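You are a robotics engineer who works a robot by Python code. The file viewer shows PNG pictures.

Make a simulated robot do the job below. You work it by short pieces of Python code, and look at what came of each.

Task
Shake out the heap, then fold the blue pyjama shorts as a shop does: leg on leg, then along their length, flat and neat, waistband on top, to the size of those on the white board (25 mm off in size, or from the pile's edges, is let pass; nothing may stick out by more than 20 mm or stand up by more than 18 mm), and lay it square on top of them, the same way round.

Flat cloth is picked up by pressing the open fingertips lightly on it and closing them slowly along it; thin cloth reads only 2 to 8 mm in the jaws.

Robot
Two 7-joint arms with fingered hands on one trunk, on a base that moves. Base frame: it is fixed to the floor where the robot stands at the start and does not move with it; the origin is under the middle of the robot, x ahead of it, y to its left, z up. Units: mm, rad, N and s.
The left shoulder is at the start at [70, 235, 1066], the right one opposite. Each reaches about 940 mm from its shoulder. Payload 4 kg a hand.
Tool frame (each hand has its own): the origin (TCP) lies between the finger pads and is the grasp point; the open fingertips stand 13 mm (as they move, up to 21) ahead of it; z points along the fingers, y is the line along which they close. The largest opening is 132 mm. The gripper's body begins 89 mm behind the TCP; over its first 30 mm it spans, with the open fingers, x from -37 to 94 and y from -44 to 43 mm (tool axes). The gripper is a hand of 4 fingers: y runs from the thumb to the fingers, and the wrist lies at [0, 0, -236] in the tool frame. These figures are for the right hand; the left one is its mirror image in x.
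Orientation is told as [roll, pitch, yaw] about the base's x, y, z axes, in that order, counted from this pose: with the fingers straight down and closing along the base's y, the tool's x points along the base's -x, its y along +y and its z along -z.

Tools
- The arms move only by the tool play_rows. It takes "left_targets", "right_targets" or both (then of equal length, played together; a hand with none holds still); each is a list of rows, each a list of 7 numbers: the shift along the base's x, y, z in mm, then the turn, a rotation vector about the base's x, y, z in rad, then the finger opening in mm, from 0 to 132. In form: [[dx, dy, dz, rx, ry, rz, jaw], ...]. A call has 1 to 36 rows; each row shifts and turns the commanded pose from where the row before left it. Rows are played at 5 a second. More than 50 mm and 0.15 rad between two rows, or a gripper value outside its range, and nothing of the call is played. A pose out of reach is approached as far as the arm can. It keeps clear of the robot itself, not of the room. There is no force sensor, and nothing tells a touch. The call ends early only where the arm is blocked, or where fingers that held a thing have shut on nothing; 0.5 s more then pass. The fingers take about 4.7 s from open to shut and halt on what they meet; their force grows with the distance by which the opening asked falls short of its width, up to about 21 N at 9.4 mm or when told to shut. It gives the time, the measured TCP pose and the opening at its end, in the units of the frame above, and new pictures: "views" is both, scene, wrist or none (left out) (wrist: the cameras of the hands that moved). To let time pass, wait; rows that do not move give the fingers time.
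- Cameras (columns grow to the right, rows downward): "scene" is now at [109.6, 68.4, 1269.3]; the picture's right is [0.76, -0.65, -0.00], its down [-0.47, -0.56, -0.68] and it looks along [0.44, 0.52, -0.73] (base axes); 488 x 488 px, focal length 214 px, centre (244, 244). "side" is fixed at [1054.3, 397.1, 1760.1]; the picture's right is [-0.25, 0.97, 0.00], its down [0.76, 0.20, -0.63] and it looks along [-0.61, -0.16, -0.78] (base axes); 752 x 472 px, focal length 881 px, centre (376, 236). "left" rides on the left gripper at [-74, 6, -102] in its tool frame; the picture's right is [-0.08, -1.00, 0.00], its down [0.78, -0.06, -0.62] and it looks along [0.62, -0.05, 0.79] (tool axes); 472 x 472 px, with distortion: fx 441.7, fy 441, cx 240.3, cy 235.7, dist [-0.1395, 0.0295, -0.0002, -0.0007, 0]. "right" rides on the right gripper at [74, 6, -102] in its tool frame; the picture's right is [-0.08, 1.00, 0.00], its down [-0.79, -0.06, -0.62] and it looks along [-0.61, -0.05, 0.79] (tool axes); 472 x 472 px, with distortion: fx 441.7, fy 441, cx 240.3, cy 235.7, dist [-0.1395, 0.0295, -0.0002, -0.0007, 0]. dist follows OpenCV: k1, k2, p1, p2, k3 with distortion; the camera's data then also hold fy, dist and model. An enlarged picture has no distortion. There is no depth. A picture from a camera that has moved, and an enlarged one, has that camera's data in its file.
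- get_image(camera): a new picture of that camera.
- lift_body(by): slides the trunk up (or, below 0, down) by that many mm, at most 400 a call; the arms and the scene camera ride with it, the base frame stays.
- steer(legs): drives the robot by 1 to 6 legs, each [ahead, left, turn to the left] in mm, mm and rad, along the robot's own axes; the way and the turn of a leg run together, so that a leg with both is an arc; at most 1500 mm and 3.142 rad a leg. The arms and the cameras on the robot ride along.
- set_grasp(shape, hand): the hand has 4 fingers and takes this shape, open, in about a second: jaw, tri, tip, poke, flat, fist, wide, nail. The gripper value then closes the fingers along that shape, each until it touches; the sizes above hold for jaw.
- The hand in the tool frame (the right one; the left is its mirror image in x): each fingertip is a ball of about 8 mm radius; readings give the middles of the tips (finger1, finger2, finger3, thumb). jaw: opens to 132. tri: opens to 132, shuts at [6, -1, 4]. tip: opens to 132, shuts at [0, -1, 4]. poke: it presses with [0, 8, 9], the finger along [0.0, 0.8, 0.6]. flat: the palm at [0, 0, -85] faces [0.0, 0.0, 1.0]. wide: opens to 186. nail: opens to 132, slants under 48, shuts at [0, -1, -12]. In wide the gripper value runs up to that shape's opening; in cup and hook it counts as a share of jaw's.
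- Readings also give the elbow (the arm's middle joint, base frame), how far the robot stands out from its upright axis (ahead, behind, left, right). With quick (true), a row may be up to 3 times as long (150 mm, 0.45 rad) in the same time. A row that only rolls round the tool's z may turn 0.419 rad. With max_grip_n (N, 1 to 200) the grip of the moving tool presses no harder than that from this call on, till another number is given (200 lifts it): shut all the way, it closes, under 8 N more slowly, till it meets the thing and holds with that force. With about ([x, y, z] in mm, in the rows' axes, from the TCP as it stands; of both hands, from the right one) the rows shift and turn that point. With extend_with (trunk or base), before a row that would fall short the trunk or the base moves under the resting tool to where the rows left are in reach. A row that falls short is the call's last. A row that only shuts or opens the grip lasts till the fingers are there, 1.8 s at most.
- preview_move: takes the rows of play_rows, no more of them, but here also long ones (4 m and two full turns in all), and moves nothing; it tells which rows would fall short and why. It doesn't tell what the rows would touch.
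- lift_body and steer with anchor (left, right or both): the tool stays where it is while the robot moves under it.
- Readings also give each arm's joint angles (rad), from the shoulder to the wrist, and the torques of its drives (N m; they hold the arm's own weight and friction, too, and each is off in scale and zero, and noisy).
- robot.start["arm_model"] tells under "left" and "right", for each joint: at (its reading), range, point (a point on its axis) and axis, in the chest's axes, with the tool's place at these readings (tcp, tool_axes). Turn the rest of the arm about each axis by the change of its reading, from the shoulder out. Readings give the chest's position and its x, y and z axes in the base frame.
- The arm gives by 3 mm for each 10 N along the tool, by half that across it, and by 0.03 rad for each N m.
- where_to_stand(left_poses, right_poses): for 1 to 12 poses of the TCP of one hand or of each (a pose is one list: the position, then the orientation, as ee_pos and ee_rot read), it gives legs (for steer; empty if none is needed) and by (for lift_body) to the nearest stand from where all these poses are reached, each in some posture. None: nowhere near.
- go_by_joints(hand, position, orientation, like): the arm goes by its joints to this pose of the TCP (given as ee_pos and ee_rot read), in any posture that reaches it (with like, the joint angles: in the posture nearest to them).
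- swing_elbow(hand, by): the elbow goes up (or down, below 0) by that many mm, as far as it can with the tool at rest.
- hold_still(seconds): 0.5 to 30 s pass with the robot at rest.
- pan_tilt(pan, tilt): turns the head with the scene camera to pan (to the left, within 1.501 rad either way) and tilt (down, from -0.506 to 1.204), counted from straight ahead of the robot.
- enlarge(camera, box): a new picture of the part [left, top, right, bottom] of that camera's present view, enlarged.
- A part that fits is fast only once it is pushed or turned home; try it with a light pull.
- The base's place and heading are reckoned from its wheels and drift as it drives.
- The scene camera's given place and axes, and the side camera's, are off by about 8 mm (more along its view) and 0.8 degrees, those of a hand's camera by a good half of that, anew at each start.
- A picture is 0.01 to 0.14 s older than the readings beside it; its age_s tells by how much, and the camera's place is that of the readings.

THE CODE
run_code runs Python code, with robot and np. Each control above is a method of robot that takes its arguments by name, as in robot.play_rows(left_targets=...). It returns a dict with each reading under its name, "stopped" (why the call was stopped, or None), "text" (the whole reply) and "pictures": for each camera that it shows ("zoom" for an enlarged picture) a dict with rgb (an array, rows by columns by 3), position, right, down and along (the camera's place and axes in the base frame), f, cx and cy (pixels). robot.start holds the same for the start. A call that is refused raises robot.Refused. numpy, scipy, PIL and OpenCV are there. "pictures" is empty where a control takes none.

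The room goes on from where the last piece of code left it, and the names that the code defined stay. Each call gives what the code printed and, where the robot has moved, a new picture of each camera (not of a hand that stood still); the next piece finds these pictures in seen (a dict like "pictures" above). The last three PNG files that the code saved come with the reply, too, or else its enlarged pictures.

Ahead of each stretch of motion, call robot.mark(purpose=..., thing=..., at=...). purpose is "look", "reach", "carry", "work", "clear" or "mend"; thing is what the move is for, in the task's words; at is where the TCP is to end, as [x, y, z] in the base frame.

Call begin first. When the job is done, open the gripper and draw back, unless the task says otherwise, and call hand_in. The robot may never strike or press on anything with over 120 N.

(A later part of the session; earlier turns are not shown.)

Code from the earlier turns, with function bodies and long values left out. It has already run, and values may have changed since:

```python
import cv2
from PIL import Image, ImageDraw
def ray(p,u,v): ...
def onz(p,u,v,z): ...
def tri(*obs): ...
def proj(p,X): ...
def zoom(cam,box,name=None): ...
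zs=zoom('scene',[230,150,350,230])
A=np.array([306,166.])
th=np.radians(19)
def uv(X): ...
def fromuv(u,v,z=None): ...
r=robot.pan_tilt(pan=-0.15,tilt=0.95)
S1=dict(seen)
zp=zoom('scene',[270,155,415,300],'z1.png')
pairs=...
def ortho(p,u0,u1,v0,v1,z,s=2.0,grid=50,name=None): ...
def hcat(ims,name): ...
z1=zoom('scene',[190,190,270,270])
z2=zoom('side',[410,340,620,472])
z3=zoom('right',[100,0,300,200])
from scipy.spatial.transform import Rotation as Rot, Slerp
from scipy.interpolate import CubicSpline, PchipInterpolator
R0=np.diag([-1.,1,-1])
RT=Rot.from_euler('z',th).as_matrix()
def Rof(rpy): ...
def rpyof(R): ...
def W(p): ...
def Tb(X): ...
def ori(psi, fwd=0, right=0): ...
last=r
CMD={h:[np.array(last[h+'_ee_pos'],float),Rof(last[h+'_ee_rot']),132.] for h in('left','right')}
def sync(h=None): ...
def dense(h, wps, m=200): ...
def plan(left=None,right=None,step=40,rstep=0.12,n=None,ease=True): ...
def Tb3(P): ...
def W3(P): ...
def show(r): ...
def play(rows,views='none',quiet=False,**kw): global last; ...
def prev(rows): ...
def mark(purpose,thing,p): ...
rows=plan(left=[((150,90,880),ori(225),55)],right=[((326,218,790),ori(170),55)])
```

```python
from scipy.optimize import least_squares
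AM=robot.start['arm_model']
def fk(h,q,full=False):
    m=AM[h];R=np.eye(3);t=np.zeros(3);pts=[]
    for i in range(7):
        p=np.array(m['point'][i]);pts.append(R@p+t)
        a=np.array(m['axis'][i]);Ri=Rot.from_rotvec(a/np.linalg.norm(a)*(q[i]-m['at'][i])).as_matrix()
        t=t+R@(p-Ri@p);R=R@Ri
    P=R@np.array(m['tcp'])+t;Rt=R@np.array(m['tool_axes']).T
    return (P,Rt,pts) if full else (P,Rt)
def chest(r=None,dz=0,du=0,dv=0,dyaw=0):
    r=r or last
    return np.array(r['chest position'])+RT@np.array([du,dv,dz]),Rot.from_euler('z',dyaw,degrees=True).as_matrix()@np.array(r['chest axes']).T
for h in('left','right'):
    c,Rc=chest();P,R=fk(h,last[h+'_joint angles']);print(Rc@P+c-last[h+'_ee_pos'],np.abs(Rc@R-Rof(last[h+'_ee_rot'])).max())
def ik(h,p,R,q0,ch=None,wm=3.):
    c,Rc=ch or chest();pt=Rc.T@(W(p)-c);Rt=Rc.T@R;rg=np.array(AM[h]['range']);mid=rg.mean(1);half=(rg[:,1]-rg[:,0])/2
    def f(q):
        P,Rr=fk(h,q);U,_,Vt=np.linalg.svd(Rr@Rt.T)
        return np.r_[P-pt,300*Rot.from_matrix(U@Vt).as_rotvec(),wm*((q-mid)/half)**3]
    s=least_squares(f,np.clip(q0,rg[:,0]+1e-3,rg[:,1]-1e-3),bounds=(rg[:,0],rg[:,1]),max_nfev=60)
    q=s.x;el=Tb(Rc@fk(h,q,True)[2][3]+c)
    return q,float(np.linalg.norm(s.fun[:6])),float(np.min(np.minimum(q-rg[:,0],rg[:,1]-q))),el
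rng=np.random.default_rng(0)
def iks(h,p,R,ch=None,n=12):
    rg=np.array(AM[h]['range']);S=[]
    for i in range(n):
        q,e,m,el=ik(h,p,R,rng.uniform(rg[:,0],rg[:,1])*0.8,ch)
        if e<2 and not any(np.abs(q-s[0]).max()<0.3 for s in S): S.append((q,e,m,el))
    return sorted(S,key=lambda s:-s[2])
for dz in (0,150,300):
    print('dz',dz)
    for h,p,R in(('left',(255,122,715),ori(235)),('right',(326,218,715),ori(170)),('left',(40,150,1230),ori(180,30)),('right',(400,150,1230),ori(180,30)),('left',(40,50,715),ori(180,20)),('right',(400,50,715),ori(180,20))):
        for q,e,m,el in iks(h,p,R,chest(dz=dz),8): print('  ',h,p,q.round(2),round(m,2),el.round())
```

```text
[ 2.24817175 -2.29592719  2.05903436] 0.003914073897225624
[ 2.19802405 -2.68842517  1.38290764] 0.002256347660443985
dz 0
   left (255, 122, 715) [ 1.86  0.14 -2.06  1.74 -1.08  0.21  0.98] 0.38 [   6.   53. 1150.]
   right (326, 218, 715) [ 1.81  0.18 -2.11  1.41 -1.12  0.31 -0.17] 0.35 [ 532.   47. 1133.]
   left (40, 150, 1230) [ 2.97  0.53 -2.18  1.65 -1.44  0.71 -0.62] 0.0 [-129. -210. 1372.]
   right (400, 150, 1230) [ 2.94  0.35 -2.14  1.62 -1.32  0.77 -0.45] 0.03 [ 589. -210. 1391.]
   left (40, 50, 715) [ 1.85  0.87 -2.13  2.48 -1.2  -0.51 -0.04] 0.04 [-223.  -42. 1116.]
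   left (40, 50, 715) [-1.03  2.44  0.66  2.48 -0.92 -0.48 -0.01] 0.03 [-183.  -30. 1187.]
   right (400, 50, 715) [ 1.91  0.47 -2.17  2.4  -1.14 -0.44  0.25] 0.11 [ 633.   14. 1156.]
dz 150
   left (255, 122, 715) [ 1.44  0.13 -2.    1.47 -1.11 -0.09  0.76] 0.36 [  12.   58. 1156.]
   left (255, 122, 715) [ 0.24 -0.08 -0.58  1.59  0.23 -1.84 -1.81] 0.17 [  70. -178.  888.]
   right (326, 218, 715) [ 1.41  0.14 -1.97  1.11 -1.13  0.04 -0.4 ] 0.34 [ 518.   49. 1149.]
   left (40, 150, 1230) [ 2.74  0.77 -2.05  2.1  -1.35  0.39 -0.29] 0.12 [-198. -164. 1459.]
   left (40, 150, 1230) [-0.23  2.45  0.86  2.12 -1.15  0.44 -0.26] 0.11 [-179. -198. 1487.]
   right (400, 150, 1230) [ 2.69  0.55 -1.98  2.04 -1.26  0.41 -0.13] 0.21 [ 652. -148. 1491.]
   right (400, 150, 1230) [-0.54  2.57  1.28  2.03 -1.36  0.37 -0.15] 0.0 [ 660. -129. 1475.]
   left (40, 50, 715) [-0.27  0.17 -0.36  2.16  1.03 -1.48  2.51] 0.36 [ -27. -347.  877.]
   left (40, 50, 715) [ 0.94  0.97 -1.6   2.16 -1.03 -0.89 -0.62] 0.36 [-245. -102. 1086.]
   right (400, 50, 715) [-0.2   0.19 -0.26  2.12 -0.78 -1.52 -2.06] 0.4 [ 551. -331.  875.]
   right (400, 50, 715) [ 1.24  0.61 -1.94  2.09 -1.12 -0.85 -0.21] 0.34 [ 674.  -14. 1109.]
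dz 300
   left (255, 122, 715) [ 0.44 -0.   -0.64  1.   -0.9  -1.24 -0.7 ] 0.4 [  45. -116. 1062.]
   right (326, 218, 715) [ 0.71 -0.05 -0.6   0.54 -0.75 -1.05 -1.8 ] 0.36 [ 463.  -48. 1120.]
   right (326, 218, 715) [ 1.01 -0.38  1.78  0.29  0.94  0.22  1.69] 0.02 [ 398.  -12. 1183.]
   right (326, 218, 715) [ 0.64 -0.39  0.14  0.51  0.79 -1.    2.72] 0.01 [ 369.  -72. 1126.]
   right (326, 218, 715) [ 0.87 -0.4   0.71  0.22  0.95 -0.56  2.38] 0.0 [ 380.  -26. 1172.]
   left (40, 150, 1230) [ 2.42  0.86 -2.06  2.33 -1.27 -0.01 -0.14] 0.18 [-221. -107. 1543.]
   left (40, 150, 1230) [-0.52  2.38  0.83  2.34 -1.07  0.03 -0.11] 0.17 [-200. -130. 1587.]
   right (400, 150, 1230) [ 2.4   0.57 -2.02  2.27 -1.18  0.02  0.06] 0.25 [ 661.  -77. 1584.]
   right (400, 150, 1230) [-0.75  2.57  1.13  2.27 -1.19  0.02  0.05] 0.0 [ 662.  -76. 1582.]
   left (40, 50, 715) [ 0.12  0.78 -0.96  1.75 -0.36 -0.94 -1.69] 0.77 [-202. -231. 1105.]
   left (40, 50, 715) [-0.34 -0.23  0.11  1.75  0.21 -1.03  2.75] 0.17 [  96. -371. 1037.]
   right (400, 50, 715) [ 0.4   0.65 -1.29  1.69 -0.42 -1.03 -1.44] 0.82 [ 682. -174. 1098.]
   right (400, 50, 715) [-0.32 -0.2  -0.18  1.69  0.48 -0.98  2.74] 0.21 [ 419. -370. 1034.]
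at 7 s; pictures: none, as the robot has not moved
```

```python
mark('reach','blue shorts: right end of the waistband',(326,218,712))
rows=plan(right=[((326,214,800),ori(170),52)])
play(rows,views='both')
S2=dict(last['pictures'])
zr=zoom('right',[140,130,340,330],'z1.png')
```

```text
t 10.6 stopped None ["right joints allow a turn about the tool's z of: [3.142, -3.142]"]
left [-149.4   52.3 1038.7] err [0. 0. 0.] rerr 0.0 w 132.0 q [ 0.    2.44  0.24  1.92 -1.36  0.88 -2.59] elb [-195. -251. 1337.]
   tips [[-22.3, 74.3, 5.0], [0.2, 74.3, 4.5], [23.5, 74.0, 5.4], [0.3, -76.5, 3.7]] tq [9.08, 9.75, 6.42, -4.71, 0.01, -0.09, -0.1]
right [326.5 212.5 800.6] err [ 0.5 -1.5  0.6] rerr 0.002 w 51.6 q [ 2.09  0.15 -2.25  1.54 -0.99  0.53 -0.04] elb [ 526.   17. 1222.]
   tips [[23.2, 33.9, 5.0], [-0.5, 33.7, 5.5], [-22.8, 34.6, 5.2], [-0.2, -34.0, 2.9]] tq [21.78, 1.86, 6.08, -2.87, -0.15, 0.02, 0.03]
chest [ 255.3 -355.5 1065.3] hd 89.1
at 11 s; pictures: scene, right, side, z1.png
```

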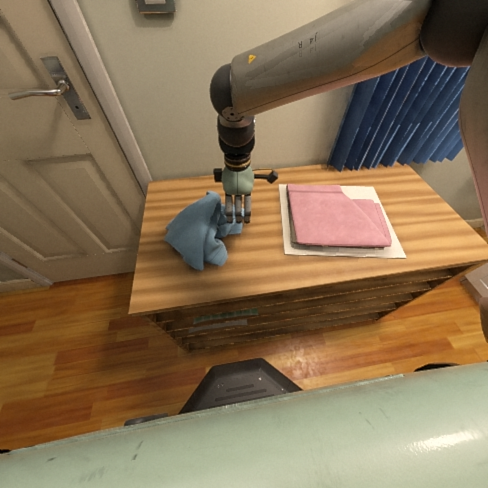

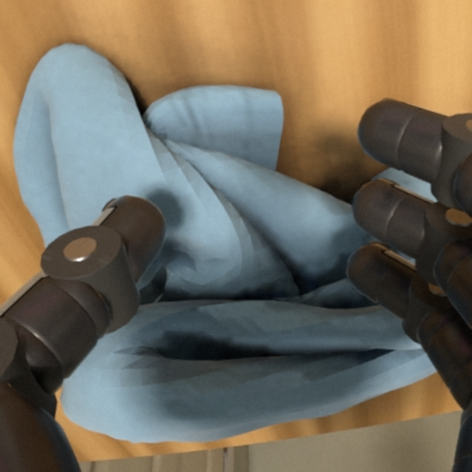

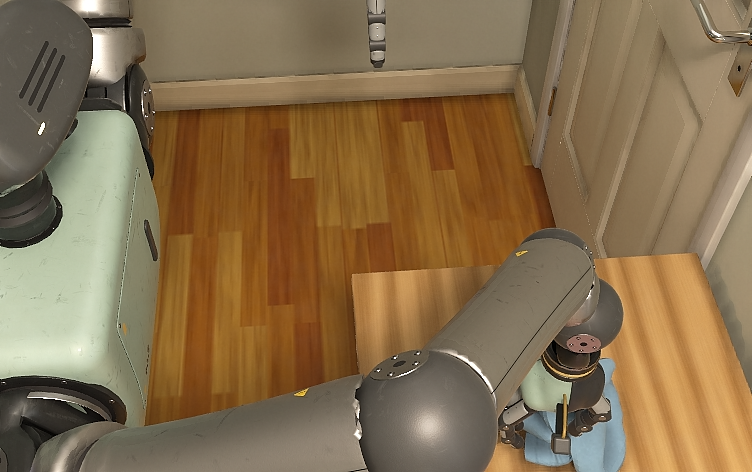

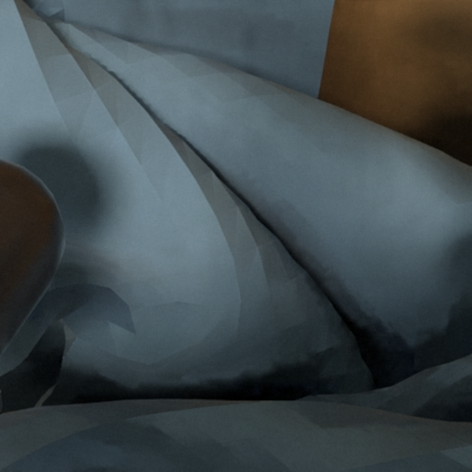

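```python
zr=zoom('right',[120,40,320,240],'z1.png')
pr=S2['right']
X,e=tri((z3,103,154),(pr,281,93));print(Tb(X),e)
X,e=tri((z3,103,154),(pr,281,93),(z1,308,266));print(Tb(X),e)
X,e=tri((z3,57,297),(pr,147,112));print(Tb(X),e)
for n,(a,b) in {'corner':(281,93),'edge':(276,168),'side':(200,86),'side2':(160,98),'ridge1':(215,152),'ridge2':(250,162)}.items(): print(n,Tb(onz(pr,a,b,703)).round(1))
# fingertips in the picture
def tips(h,r=None):
    r=r or last
    return np.array(r[h+'_ee_pos'])+np.array(r[h+'_fingertips'])@Rof(r[h+'_ee_rot']).T
print(proj(pr,tips('right')), proj(S2['scene'],tips('right')))
zz=zoom('scene',[210,180,270,240],'z2.png');print(proj(zz,tips('right')))
hcat([ortho(pr,240,400,130,300,703,s=4,grid=10)],'o1.png')
```

```text
[328.14246716 196.47129878 717.2       ] [2.4, 2.4]
[328.33157088 196.40618515 717.7       ] [2.5, 2.4, 0.4]
[348.53612545 240.95532627 754.9       ] [0.5, 0.5]
corner [323.9 194.2 703. ]
edge [285.4 204.6 703. ]
side [336.5 229.6 703. ]
side2 [335.8 249.4 703. ]
ridge1 [302.  232.4 703. ]
ridge2 [292.1 216.8 703. ]
[[363.85251921 129.86762964]
 [356.09290526 203.20259555]
 [353.35407    260.2840649 ]
 [128.23005935 222.01355181]] [[246.26904002 221.79508785]
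 [238.03311527 221.80336085]
 [230.26774153 221.91774369]
 [238.63703504 204.53412536]]
[[294.9530875  339.9173819 ]
 [227.97399549 339.98466252]
 [164.82168436 340.91488696]
 [232.8854049  199.54169487]]
at 11 s; pictures: z1.png, z2.png, o1.png
```

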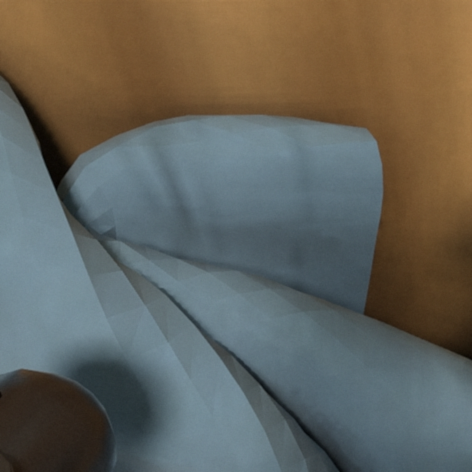

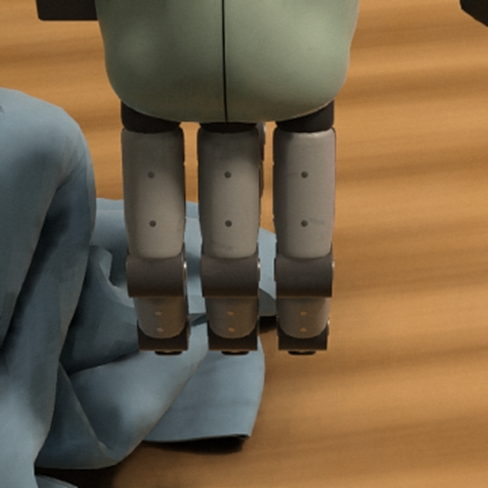

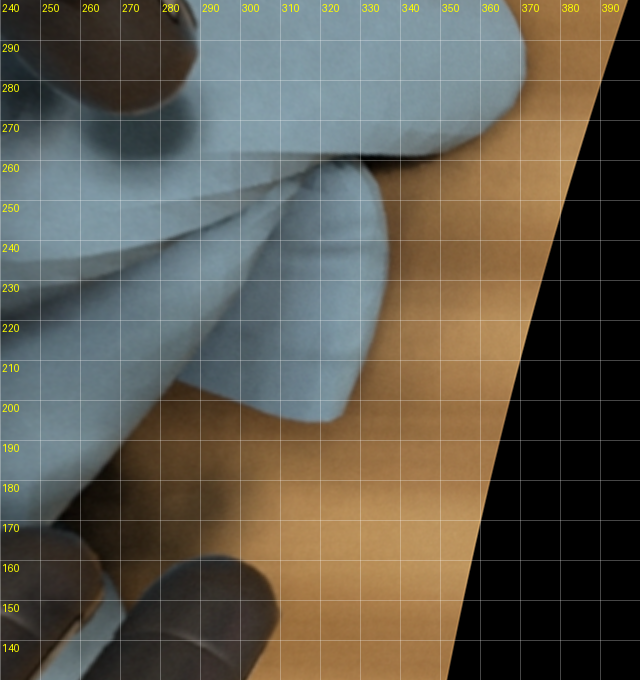

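```python
print(tri((S1['right'],431,287),(S1['scene'],149,181)),tri((S1['right'],431,287),(S1['side'],696,253)),tri((S1['scene'],129,314),(S1['side'],352,273)))
print(tri((S1['left'],400,68),(S1['scene'],129,314)),tri((S1['left'],400,68),(S1['side'],352,273)))
# left end of the table as a line seen from both right-camera poses
for z in (680,690,700,710):
    print(z,[Tb(onz(S1['right'],a,b,z)).round(1)[:2] for a,b in[(431,287),(470,123)]],[Tb(onz(pr,a,b,z)).round(1)[:2] for a,b in[(82,460),(300,437),(450,412)]])
from scipy.ndimage import gaussian_filter as gf
for z in range(675,720,5):
    a=np.array(ortho(S1['right'],345,400,150,255,z,s=2,grid=0)).astype(float)[...,0];b=np.array(ortho(pr,345,400,150,255,z,s=2,grid=0)).astype(float)[...,0]
    m=(a>20)&(b>20);m=cv2.erode(m.astype(np.uint8),np.ones((15,15)))>0
    fa=gf(a,2)-gf(a,14);fb=gf(b,2)-gf(b,14);print(z,np.corrcoef(fa[m],fb[m])[0,1].round(3),m.sum())
```

```text
(array([158.2, 650.4, 724.7]), [0.8, 0.8]) (array([149. , 660.8, 711.1]), [0.9, 0.9]) (array([302.5, 164.7, 689.6]), [1.8, 1.8])
(array([314.6, 169.1, 702.4]), [8.2, 8.2]) (array([314.6, 173.6, 709.7]), [4.2, 4.2])
680 [array([ -4.7, 552.4]), array([ -6. , 301.5])] [array([-47.2, 499.7]), array([-45.9, 243.9]), array([-43.5,  88.3])]
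690 [array([  0.6, 541.9]), array([ -0.7, 296.7])] [array([-27.2, 486. ]), array([-26. , 241.7]), array([-23.6,  93.1])]
700 [array([  5.9, 531.4]), array([  4.6, 292. ])] [array([ -7.2, 472.3]), array([ -6. , 239.5]), array([-3.8, 97.9])]
710 [array([ 11.1, 521. ]), array([  9.9, 287.2])] [array([ 12.8, 458.6]), array([ 13.9, 237.2]), array([ 16. , 102.6])]
675 0.328 6273
680 0.339 6611
685 0.344 6961
690 0.353 7295
695 0.366 7639
700 0.383 7982
705 0.391 8320
710 0.385 8670
715 0.42 9005
at 11 s; pictures: none, as the robot has not moved
```

```python
play(plan(right=[((322,214,732),ori(170),42)],step=25),views='wrist')
pr3=last['pictures']['right']
print(proj(pr3,tips('right')))
for z in (700,710): print(z,proj(pr3,[np.r_[t[:2],z] for t in tips('right')]))
```

```text
t 12.1 stopped None ["right joints allow a turn about the tool's z of: [3.316, -3.142]"]
left [-149.4   52.3 1038.6] err [ 0.   0.  -0.1] rerr 0.0 w 132.0 q [ 0.    2.44  0.24  1.93 -1.36  0.87 -2.58] elb [-195. -251. 1337.]
   tips [[-22.3, 74.3, 5.0], [0.2, 74.3, 4.5], [23.5, 74.0, 5.4], [0.3, -76.5, 3.7]] tq [8.62, 9.18, 6.44, -4.95, 0.05, -0.03, -0.15]
right [322.1 212.1 733.2] err [ 0.1 -1.9  1.2] rerr 0.003 w 42.5 q [ 1.94  0.14 -2.23  1.5  -0.98  0.4  -0.06] elb [ 524.   38. 1173.]
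   tips [[22.8, 29.9, 5.5], [-0.5, 30.5, 5.4], [-22.5, 29.5, 5.0], [0.2, -29.9, 3.3]] tq [22.21, 1.56, 6.34, -1.8, -0.06, -0.01, 0.07]
chest [ 255.3 -355.6 1066.9] hd 89.1
[[348.30349848 130.84396955]
 [345.43951247 203.59335308]
 [338.06641614 260.55939412]
 [141.82233436 218.86706376]]
700 [[330.69471368  94.02681358]
 [330.05239475 158.75061641]
 [324.98649681 210.87033051]
 [156.93545859 168.92474775]]
710 [[336.3864542  105.8399942 ]
 [335.07597575 173.26914065]
 [329.23649538 226.8687437 ]
 [152.3922202  183.80175662]]
at 12 s; pictures: scene, right, side
```

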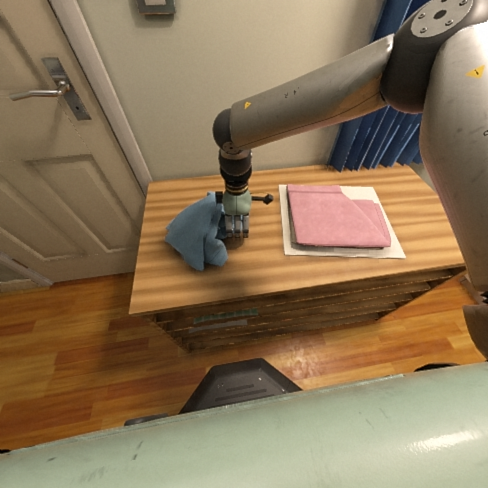

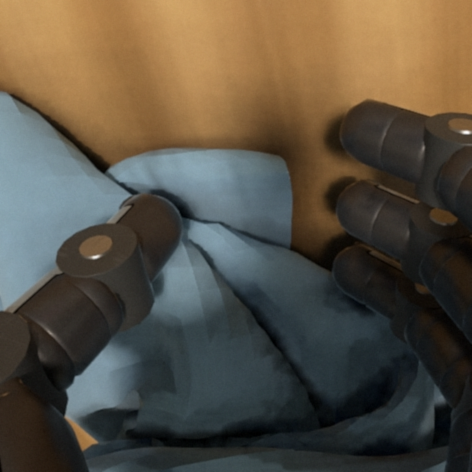

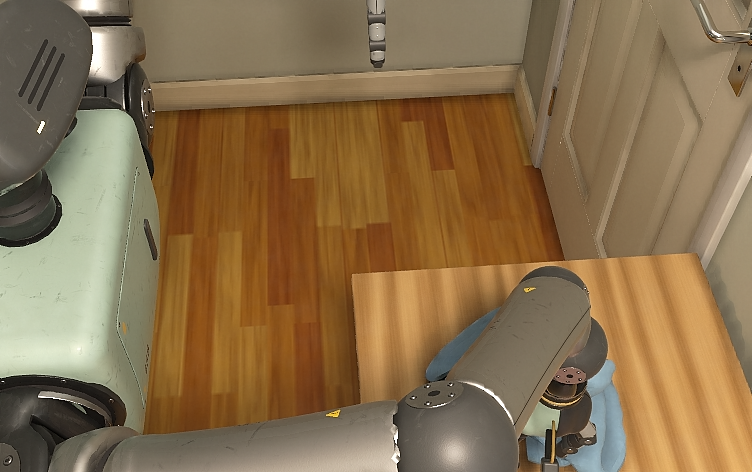

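```python
X,e=tri((pr,281,93),(pr3,285,159));print(Tb(X),e)
def force(h,r,r0):
    # force on the TCP (table frame) from the change of the joint torques
    q=np.array(r[h+'_joint angles']);c,Rc=chest(r);P,_=fk(h,q);J=np.array([(fk(h,q+1e-4*np.eye(7)[i])[0]-P)/1e-4 for i in range(7)]).T/1000
    d=np.array(r[h+'_joint torques'])-np.array(r0[h+'_joint torques'])
    w=np.array([1/.5,1/.4,1/.3,1/.2,1/.08,1/.05,1/.05])
    F=np.linalg.lstsq((J.T*w[:,None]),-d*w,rcond=None)[0];return (RT.T@Rc@F).round(1)
def touch(h,zmin,dz=3,thr=1.3):
    r0=last;e0=last[h+'_ee_pos'][2]-CMD[h][0][2]
    while CMD[h][0][2]>zmin:
        r=play({h:np.array([[0,0,-dz,0,0,0,CMD[h][2]]])},quiet=True)
        e=r[h+'_ee_pos'][2]-CMD[h][0][2]-e0;F=force(h,r,r0)
        print(round(CMD[h][0][2],1),r[h+'_ee_pos'][2],round(e,1),F,[t[2] for t in r[h+'_fingertips']],r[h+'_gripper_width'],r['time'])
        if e>thr or F[2]>9 or r['stopped']: break
play({'right':np.array([[*(RT@[1,1,-7]),0,0,0,42]])},quiet=True)
touch('right',706)
zr=robot.get_image(camera='right')
```

```text
[329.93583387 195.5365069  718.6       ] [1.4, 1.4]
722.0 723.8 -0.1 [ 0.2 -0.3  1.1] [5.0, 5.2, 5.6, 3.3] 42.5 13.1
719.0 720.4 -0.5 [ 0.3  0.4 -2.4] [5.0, 5.2, 5.6, 3.4] 42.2 13.8
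716.0 717.2 -0.7 [0.4 0.7 0.2] [5.0, 5.2, 5.6, 2.9] 43.4 14.5
713.0 716.5 1.6 [0.8 1.  4.4] [5.0, 5.2, 5.6, 3.8] 42.5 15.2
at 15 s; pictures: scene, right, side
```

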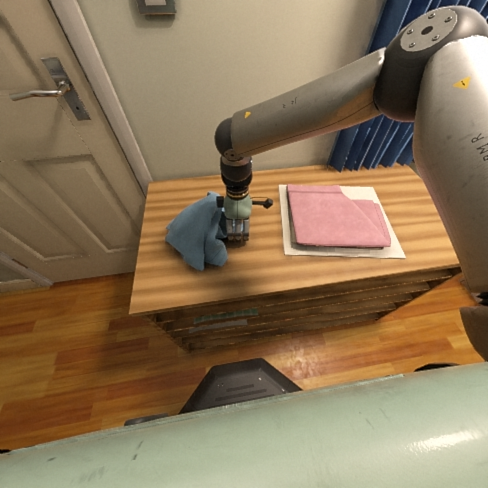

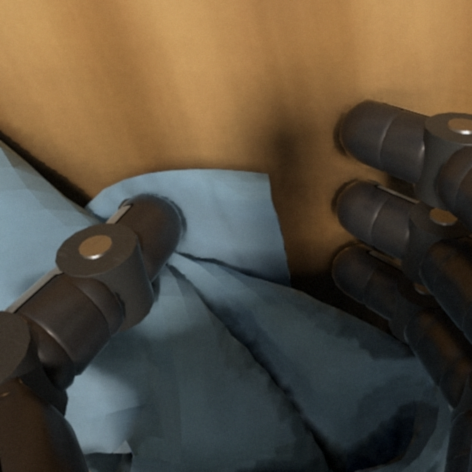

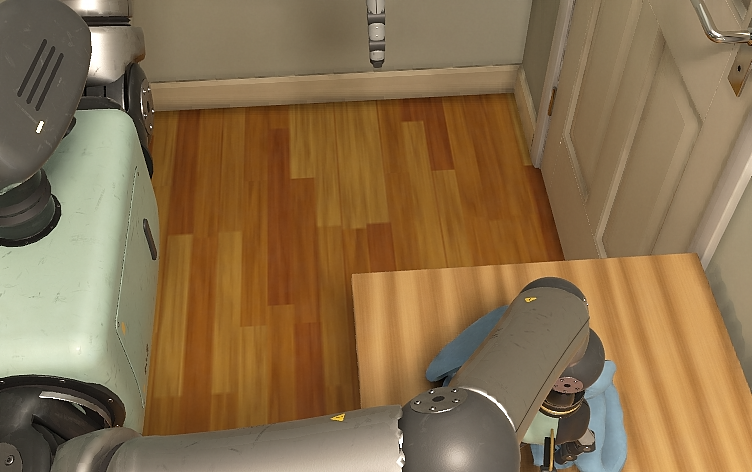

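```python
def closing(hs,j0,n=8,dz=0):
    js=np.linspace(j0,0,n+1)[1:]
    return {h:np.array([[0,0,dz/n,0,0,0,j] for j in js]+[[0,0,0,0,0,0,0]]) for h in hs}
play(closing(['right'],42,8),views='wrist')
```

```text
t 18.9 stopped None ["right joints allow a turn about the tool's z of: [3.316, -3.142]"]
left [-149.4   52.3 1038.8] err [0.  0.  0.1] rerr 0.0 w 132.0 q [ 0.    2.44  0.24  1.93 -1.36  0.88 -2.58] elb [-195. -251. 1337.]
   tips [[-22.3, 74.3, 5.0], [0.2, 74.3, 4.5], [23.5, 74.0, 5.4], [0.3, -76.5, 3.7]] tq [8.82, 9.39, 6.45, -5.05, 0.1, -0.1, -0.1]
right [323.9 213.1 714. ] err [ 0.9 -1.9  1. ] rerr 0.003 w 4.3 q [ 1.9   0.14 -2.24  1.48 -0.97  0.37 -0.07] elb [ 522.   42. 1161.]
   tips [[22.6, 0.5, 0.6], [-0.1, 10.9, 4.6], [-23.3, 1.0, 1.7], [0.1, -3.8, -2.1]] tq [21.93, 1.08, 6.48, -1.86, -0.18, 0.09, 0.06]
chest [ 255.  -355.3 1066.9] hd 89.1
at 19 s; pictures: scene, right, side
```

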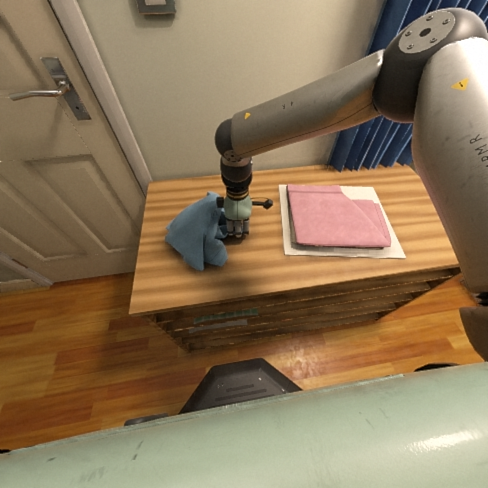

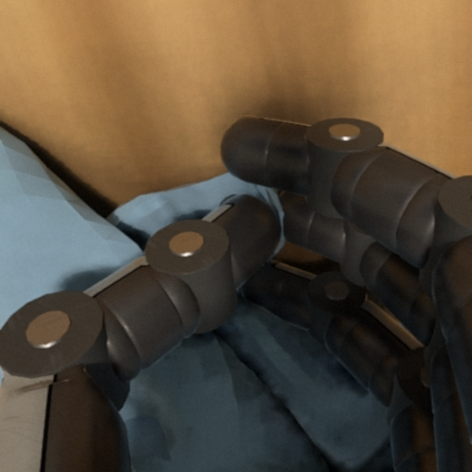

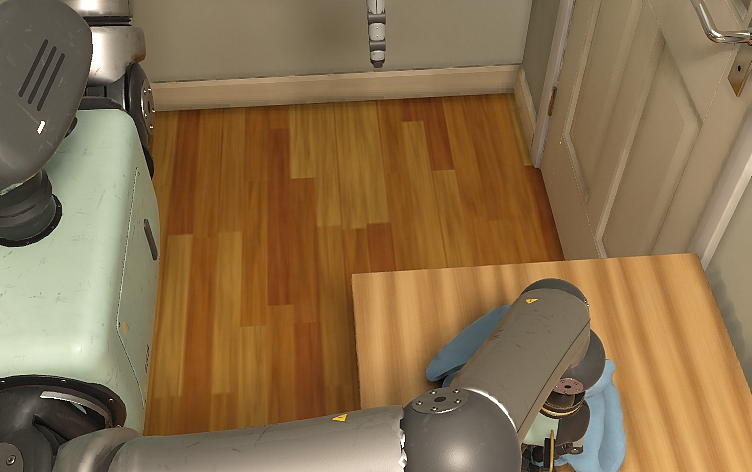

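```python
zoom('right',[170,130,330,290],'z1.png')
mark('work','blue shorts: lift the right end of the waistband',(360,205,750))
play(plan(right=[((328,213,730),ori(172,0,-4),0),((360,205,750),ori(175,0,-20),0)],step=18,rstep=0.08),views='wrist')
zoom('scene',[190,180,290,280],'z2.png')
```

```text
t 20.7 stopped None ["right joints allow a turn about the tool's z of: [3.491, -2.793]"]
left [-148.8   52.4 1039. ] err [0.6 0.1 0.3] rerr 0.0 w 132.0 q [ 0.    2.44  0.24  1.92 -1.36  0.88 -2.58] elb [-195. -251. 1337.]
   tips [[-22.3, 74.3, 5.0], [0.2, 74.3, 4.5], [23.5, 74.0, 5.4], [0.3, -76.5, 3.7]] tq [8.11, 10.1, 6.32, -4.63, 0.1, -0.11, -0.08]
right [360.8 203.5 750.9] err [ 0.8 -1.5  0.9] rerr 0.005 w 0.0 q [ 1.93  0.53 -2.19  1.68 -0.77  0.4  -0.27] elb [ 652.    4. 1160.]
   tips [[23.7, -4.6, 0.2], [0.5, 12.0, 7.4], [-23.4, -2.9, 1.1], [0.3, -1.1, -0.9]] tq [21.55, -1.06, 7.54, -1.45, 0.45, 0.32, 0.04]
chest [ 256.  -355.5 1066.8] hd 89.1
at 21 s; pictures: scene, right, side, z1.png, z2.png
```

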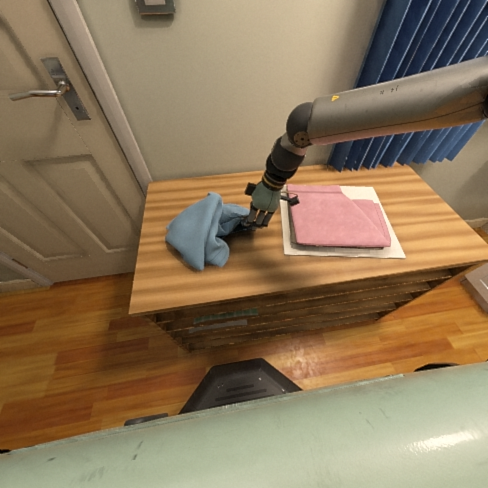

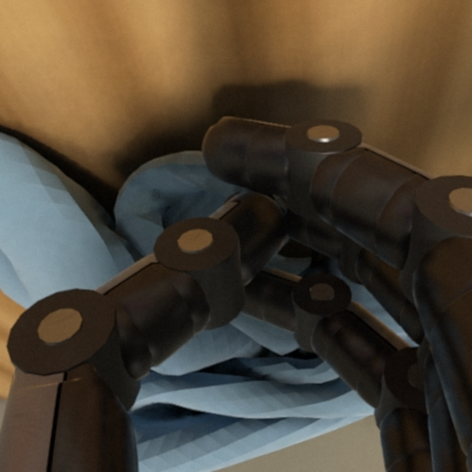

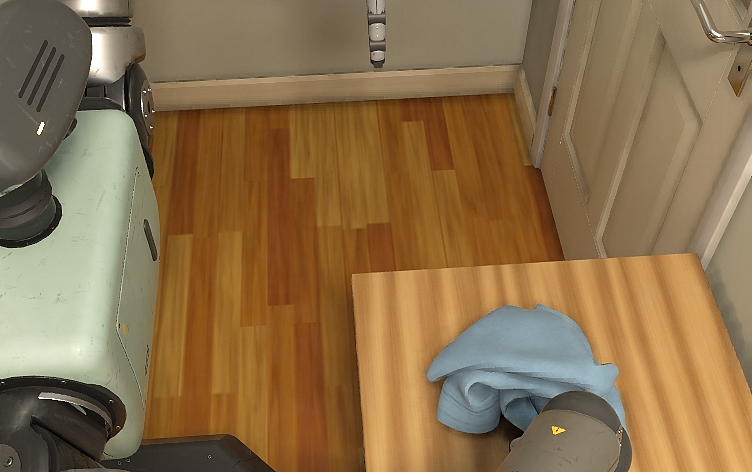

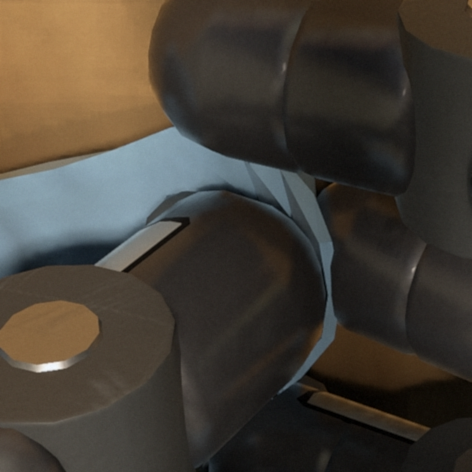

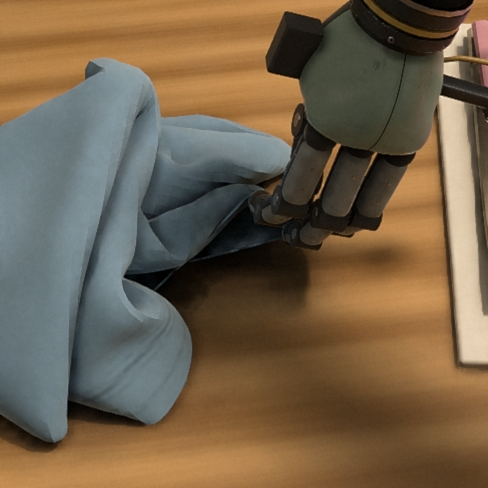

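```python
zoom('right',[150,120,350,320],'z1.png')
zoom('scene',[225,200,285,250],'z2.png')
print(robot.start['text'][:200]); print(last['text'])
```

```text
time: 0.0
left_ee_pos: [404.2, 412.5, 1038.6]
left_ee_rot: [-0.003, -0.007, -0.009]
left_gripper_width: 132.0
left_shape: jaw
left_fingertips: [[-22.3, 74.3, 5.0], [0.2, 74.3, 4.5], [23.5, 74.0, 5.4],
time: 20.7
left_ee_pos: [148.2, 167.1, 1039.0]
left_ee_rot: [-0.004, -0.005, 1.878]
left_gripper_width: 132.0
left_shape: jaw
left_fingertips: [[-22.3, 74.3, 5.0], [0.2, 74.3, 4.5], [23.5, 74.0, 5.4], [0.3, -76.5, 3.7]]
left_joint angles: [0.002, 2.44, 0.236, 1.925, -1.363, 0.876, -2.583]
left_joint torques: [8.11, 10.1, 6.32, -4.63, 0.1, -0.11, -0.08]
left_elbow: [202.9, -134.8, 1337.0]
right_ee_pos: [580.9, 475.9, 750.9]
right_ee_rot: [0.037, -0.347, -2.904]
right_gripper_width: 0.0
right_shape: jaw
right_fingertips: [[23.7, -4.6, 0.2], [0.5, 12.0, 7.4], [-23.4, -2.9, 1.1], [0.3, -1.1, -0.9]]
right_joint angles: [1.929, 0.532, -2.192, 1.684, -0.77, 0.4, -0.272]
right_joint torques: [21.55, -1.06, 7.54, -1.45, 0.45, 0.32, 0.04]
right_elbow: [921.0, 382.1, 1159.8]
right joints allow a turn about the tool's z of: [3.491, -2.793]
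trunk travel left (down, up): [-546.0, 394.0]
robot x, y, heading: [665.0, -87.0, 1.887]
stands out: [620.0, 290.0, 540.0, 470.0]
chest position: [663.8, -86.8, 1066.8]
chest axes: [[-0.3102, 0.9507, -0.0031], [-0.9507, -0.3102, -0.0005], [-0.0014, 0.0028, 1.0]]
head pan, tilt: [-0.15, 0.948]
at 21 s; pictures: z1.png, z2.png
```

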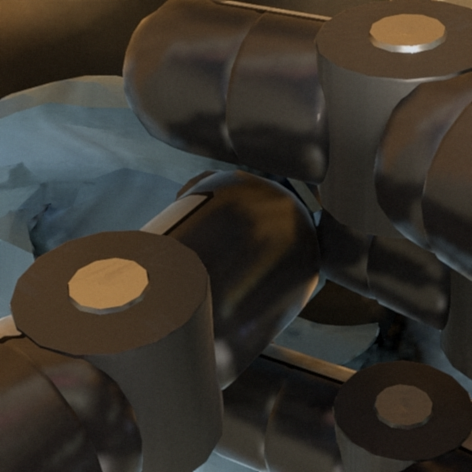

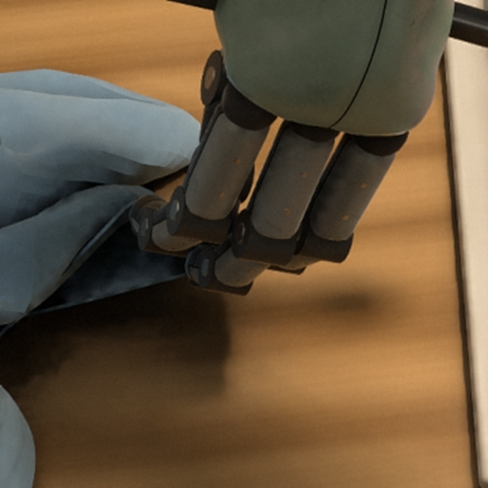

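```python
def bright(z,name,g=0.55):
    im=(255*(z['rgb']/255.)**g).astype(np.uint8);Image.fromarray(im).save(name)
bright(zoom('right',[235,170,315,250]),'z1.png')
bright(zoom('scene',[215,195,275,255]),'z2.png')
z1=zoom('scene',[185,210,255,280]);z2=zoom('side',[410,340,560,450])
hcat([ortho(z,180,340,60,240,708,s=4,grid=20) for z in (z1,z2)],'o1.png')
```

```text
at 21 s; pictures: z1.png, z2.png, o1.png
```

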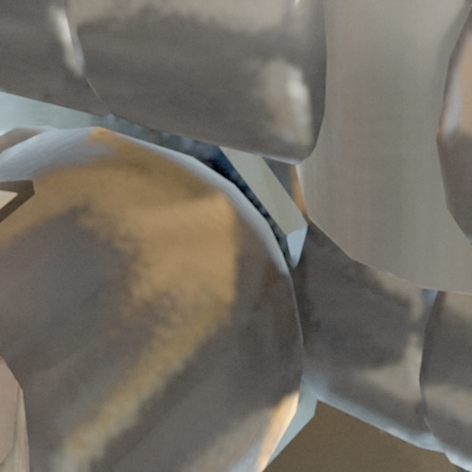

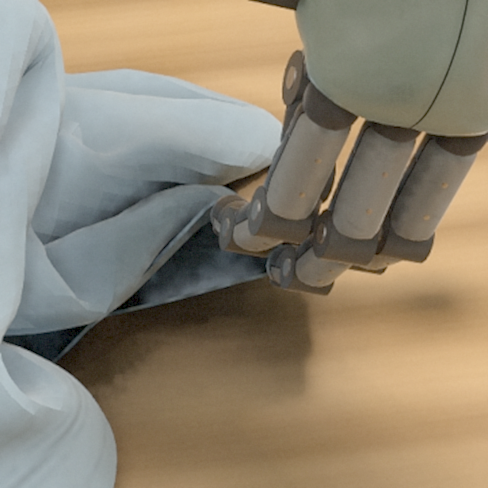

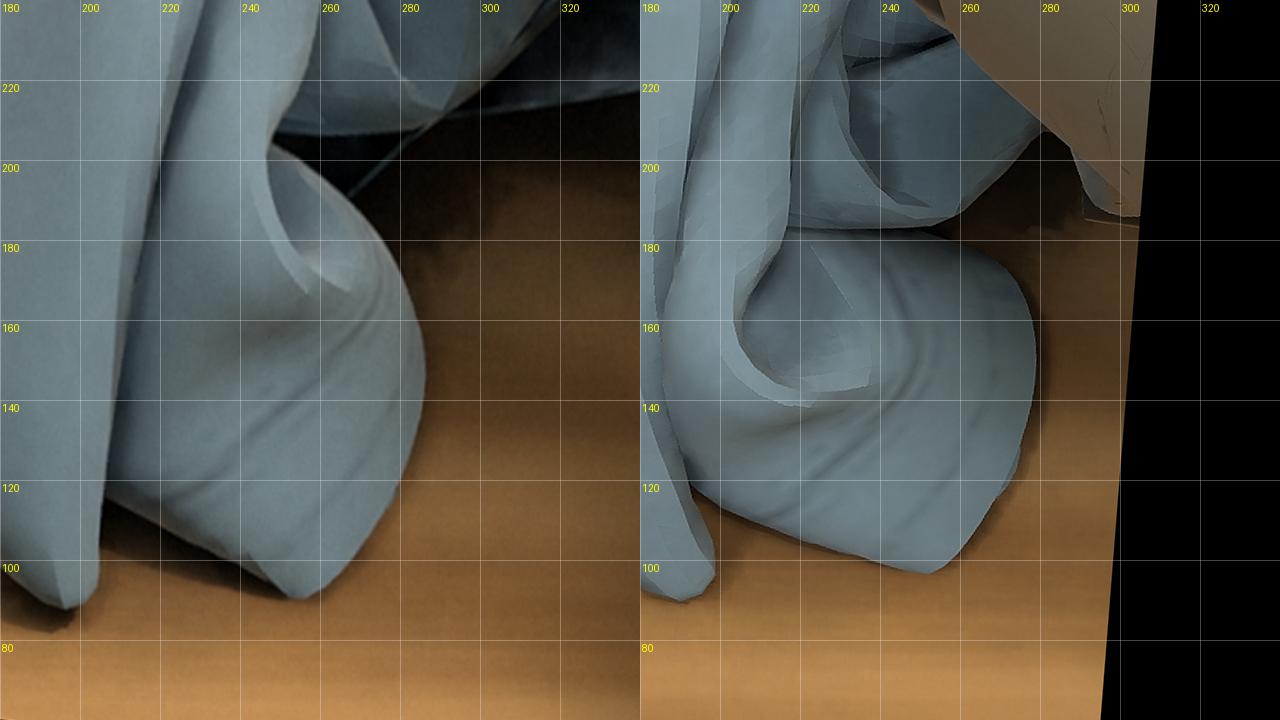

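```python
def thumbdown(R,a=2): return R@Rot.from_euler('x',-a,degrees=True).as_matrix()
q,e,m,el=ik('left',(150,90,890),ori(215),np.array([1.9,0.3,-2.1,1.8,-1.1,0.2,0.6]));print(q.round(2),e,m,el)
mark('reach','blue shorts: left end of the waistband',(245,123,716))
last=robot.go_by_joints(hand='left',position=W((150,90,890)).tolist(),orientation=rpyof(ori(215)).tolist(),like=q.tolist())
CMD['left'][0]=W((150,90,890));CMD['left'][1]=ori(215)
show(last)
```

```text
[ 2.33  0.46 -2.07  2.06 -1.14  0.53  0.6 ] 0.015549161922213166 0.3278362978230893 [-103.28750935  -38.5240573  1279.22529919]
t 27.0 stopped None []
left [149.6  89.9 889.7] err [-0.4 -0.1 -0.3] rerr 0.003 w 132.0 q [ 2.31  0.48 -2.03  2.07 -1.18  0.52  0.6 ] elb [-107.  -36. 1273.]
   tips [[-22.3, 74.3, 5.0], [0.2, 74.3, 4.5], [23.5, 74.0, 5.4], [0.3, -76.5, 3.7]] tq [17.04, -0.63, 7.69, -2.81, -0.02, 0.03, -0.09]
right [361.4 203.6 750.7] err [ 1.4 -1.4  0.7] rerr 0.005 w 0.0 q [ 1.93  0.53 -2.19  1.69 -0.77  0.4  -0.27] elb [ 652.    4. 1160.]
   tips [[23.7, -4.6, 0.2], [0.5, 12.0, 7.4], [-23.4, -2.9, 1.1], [0.3, -1.1, -0.9]] tq [20.8, -1.03, 8.1, -1.68, 0.5, 0.28, -0.03]
chest [ 256.9 -354.5 1065.8] hd 89.1
at 27 s; pictures: scene, left, side
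```

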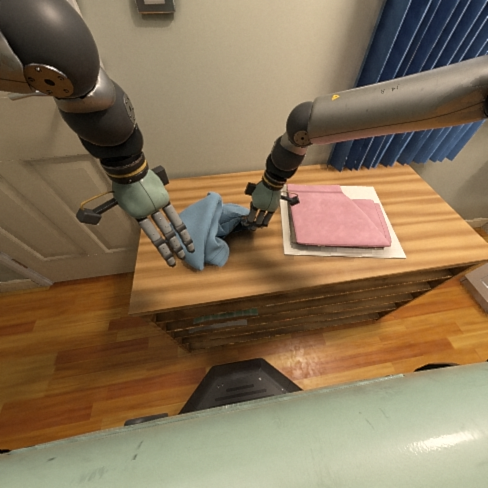

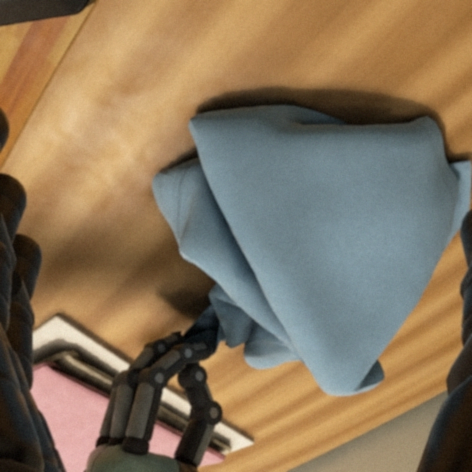

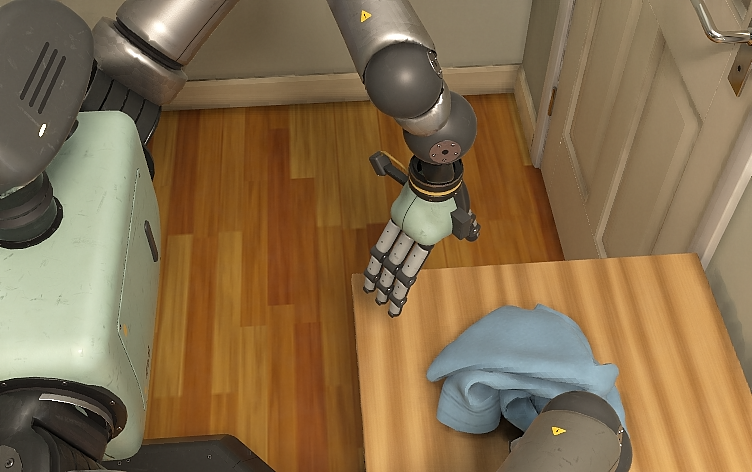

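```python
pl1=seen['left']
bright(zoom('left',[140,280,260,400]),'z1.png')
play(plan(left=[((222,112,830),thumbdown(ori(224)),70),((245,123,760),thumbdown(ori(227)),36)],n=17),views='wrist')
pl2=last['pictures']['left']
hcat([ortho(pl2,190,320,60,200,712,s=4,grid=10)],'o1.png')
```

```text
t 30.8 stopped None ["left joints allow a turn about the tool's z of: [4.014, -2.269]"]
left [245.4 123.  760.4] err [0.4 0.  0.4] rerr 0.005 w 36.7 q [ 1.98  0.2  -2.06  1.8  -1.06  0.32  0.85] elb [ -14.   40. 1189.]
   tips [[-23.0, 26.1, 4.9], [-0.2, 25.9, 5.2], [22.4, 25.3, 4.9], [0.2, -26.0, 3.4]] tq [19.94, 0.74, 8.25, -1.72, 0.22, 0.0, -0.11]
right [361.5 203.6 750.7] err [ 1.5 -1.4  0.7] rerr 0.005 w 0.0 q [ 1.93  0.53 -2.19  1.69 -0.77  0.4  -0.27] elb [ 653.    4. 1160.]
   tips [[23.7, -4.6, 0.2], [0.5, 12.0, 7.4], [-23.4, -2.9, 1.1], [0.3, -1.1, -0.9]] tq [21.29, -0.94, 8.04, -1.23, 0.49, 0.22, 0.01]
chest [ 257.3 -354.3 1066. ] hd 89.1
at 31 s; pictures: scene, left, side, z1.png, o1.png
```

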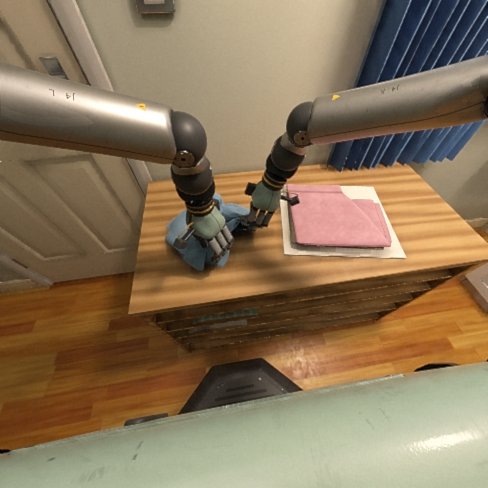

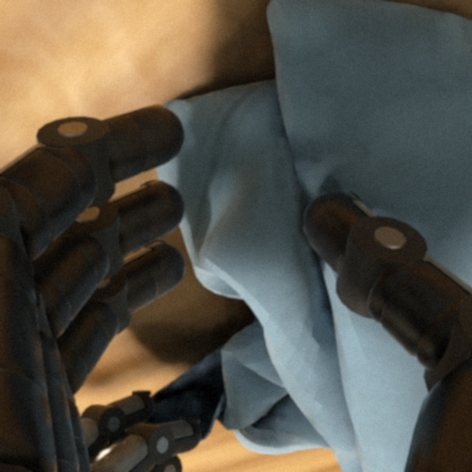

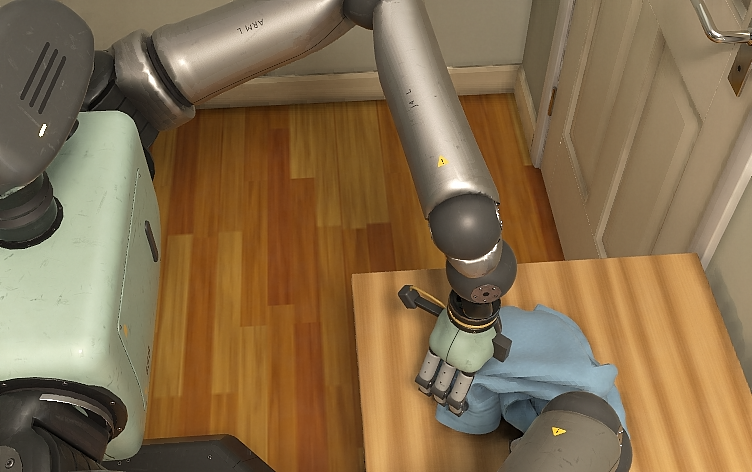

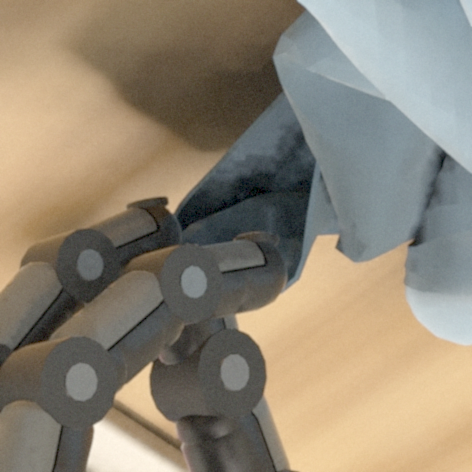

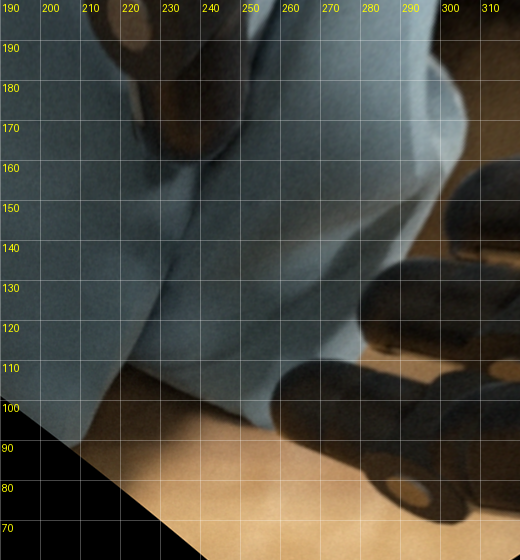

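```python
def oz(p,u,v,z): return proj(p,W((u,v,z)))[0]
print([ (Tb(X).round(1),e) for X,e in [tri((pl1,154,178),(pl2,166,101),(z1,*oz(z1,255,91,708)),(z2,*oz(z2,253,97,708)))]])
print([ (Tb(X).round(1),e) for X,e in [tri((pl1,191,120),(pl2,268,5),(z1,*oz(z1,197,88,708)),(z2,*oz(z2,192,90,708)))]])
print([ (Tb(X).round(1),e) for X,e in [tri((pl2,215,290),(z1,*oz(z1,280,176,708)),(z2,*oz(z2,272,172,708)))]])
print([ (Tb(X).round(1),e) for X,e in [tri((pl2,243,300),(z1,*oz(z1,246,196,708)),(z2,*oz(z2,204,155,708)))]])
print(Tb3(tips('left')).round())
```

```text
[(array([256.3,  94.1, 712.1]), [4.6, 2.0, 4.9, 2.6])]
[(array([202. ,  87.4, 720.5]), [4.0, 6.1, 6.7, 2.8])]
[(array([284.1, 161.8, 732.4]), [5.3, 5.4, 5.5])]
[(array([248.8, 137.6, 783. ]), [5.7, 0.8, 5.3])]
[[249.  88. 757.]
 [264. 105. 756.]
 [279. 122. 757.]
 [227. 141. 756.]]
at 31 s; pictures: none, as the robot has not moved
```

```python
play(plan(left=[((252,117,722),None,42)],step=14),quiet=True)
touch('left',708)
show(last)
bright(zoom('left',[100,40,400,340]),'z1.png',0.7)
```

```text
719.0 721.4 1.0 [-1.3  0.5  3.2] [5.3, 4.7, 5.7, 2.6] 40.1 33.0
716.0 720.5 3.1 [-0.9  0.7  7.8] [4.9, 4.7, 5.7, 2.6] 39.8 33.7
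t 33.7 stopped None ["left joints allow a turn about the tool's z of: [4.014, -2.269]"]
left [252.5 116.9 720.5] err [ 0.5 -0.1  4.5] rerr 0.008 w 39.8 q [ 1.91  0.16 -2.11  1.79 -1.01  0.24  0.87] elb [  -0.   49. 1167.]
   tips [[-22.5, 27.0, 4.9], [-1.2, 26.0, 4.7], [23.0, 26.1, 5.7], [-0.5, -29.9, 2.6]] tq [16.0, -0.32, 5.79, -0.1, 0.44, 0.24, -0.04]
right [361.6 203.4 750.8] err [ 1.6 -1.6  0.8] rerr 0.005 w 0.0 q [ 1.93  0.53 -2.19  1.69 -0.77  0.4  -0.27] elb [ 652.    4. 1160.]
   tips [[22.9, -5.3, 0.4], [0.5, 12.0, 7.4], [-23.0, -4.9, 1.0], [-0.2, -2.6, 1.1]] tq [20.6, -1.89, 8.03, -1.75, 0.5, 0.31, 0.0]
chest [ 257.5 -355.3 1066.5] hd 89.1
at 34 s; pictures: scene, left, side, z1.png
```

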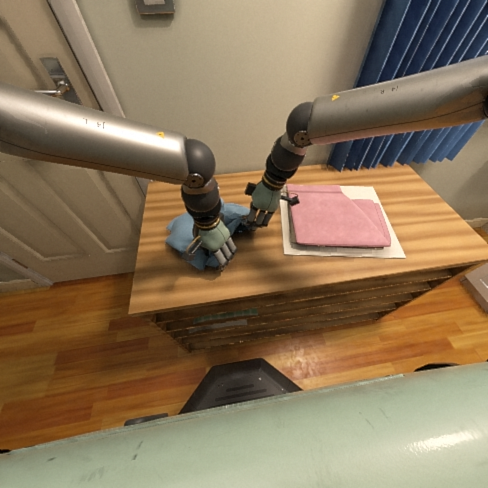

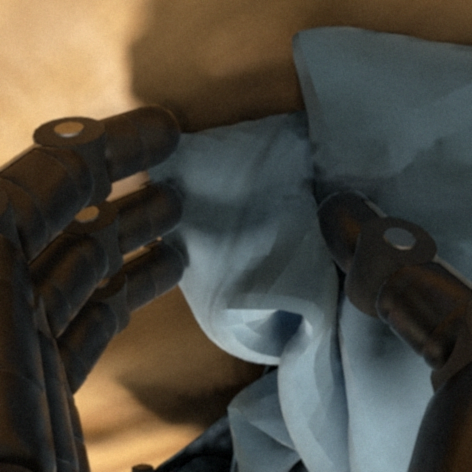

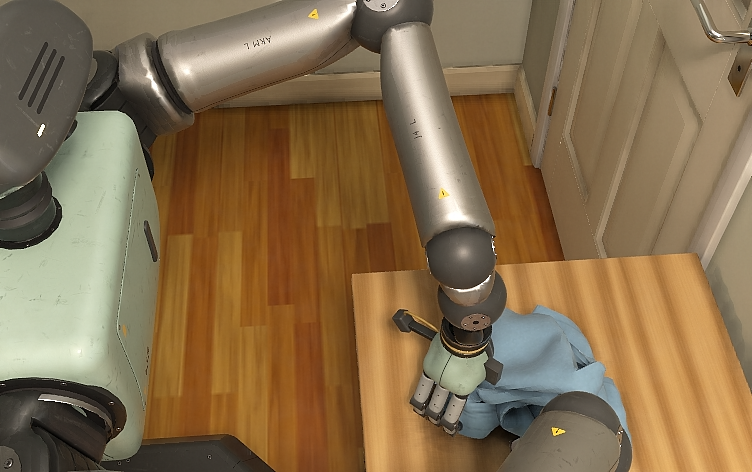

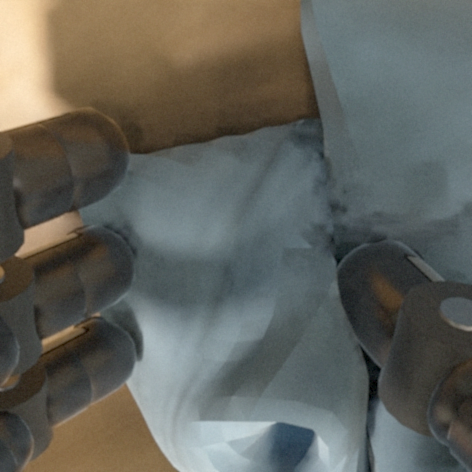

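```python
play({'left':np.array([[0,0,1,0,0,0,37],[0,0,0.5,0,0,0,32],[0,0,0,0,0,0,27],[0,0,0,0,0,0,22]])},views='wrist')
bright(zoom('left',[100,40,400,340]),'z1.png',0.7)
```

```text
t 35.2 stopped None ["left joints allow a turn about the tool's z of: [4.014, -2.269]"]
left [252.6 116.2 718.6] err [ 0.6 -0.8  1.1] rerr 0.003 w 17.5 q [ 1.9   0.16 -2.11  1.78 -1.01  0.25  0.87] elb [-1.000e+00  4.900e+01  1.165e+03]
   tips [[-23.2, 14.9, 4.5], [-0.2, 15.0, 3.6], [22.4, 15.5, 3.8], [0.4, -13.3, 1.0]] tq [19.8, 1.31, 7.52, -1.16, 0.05, -0.05, -0.11]
right [361.8 203.5 751. ] err [ 1.8 -1.5  1. ] rerr 0.005 w 0.0 q [ 1.93  0.53 -2.19  1.69 -0.77  0.4  -0.27] elb [ 653.    3. 1160.]
   tips [[22.9, -5.3, 0.4], [0.5, 12.0, 7.4], [-23.0, -4.9, 1.0], [-0.2, -0.7, 1.5]] tq [20.46, -1.89, 7.88, -1.3, 0.58, 0.25, 0.01]
chest [ 257.4 -354.8 1066.4] hd 89.1
at 35 s; pictures: scene, left, side, z1.png
```

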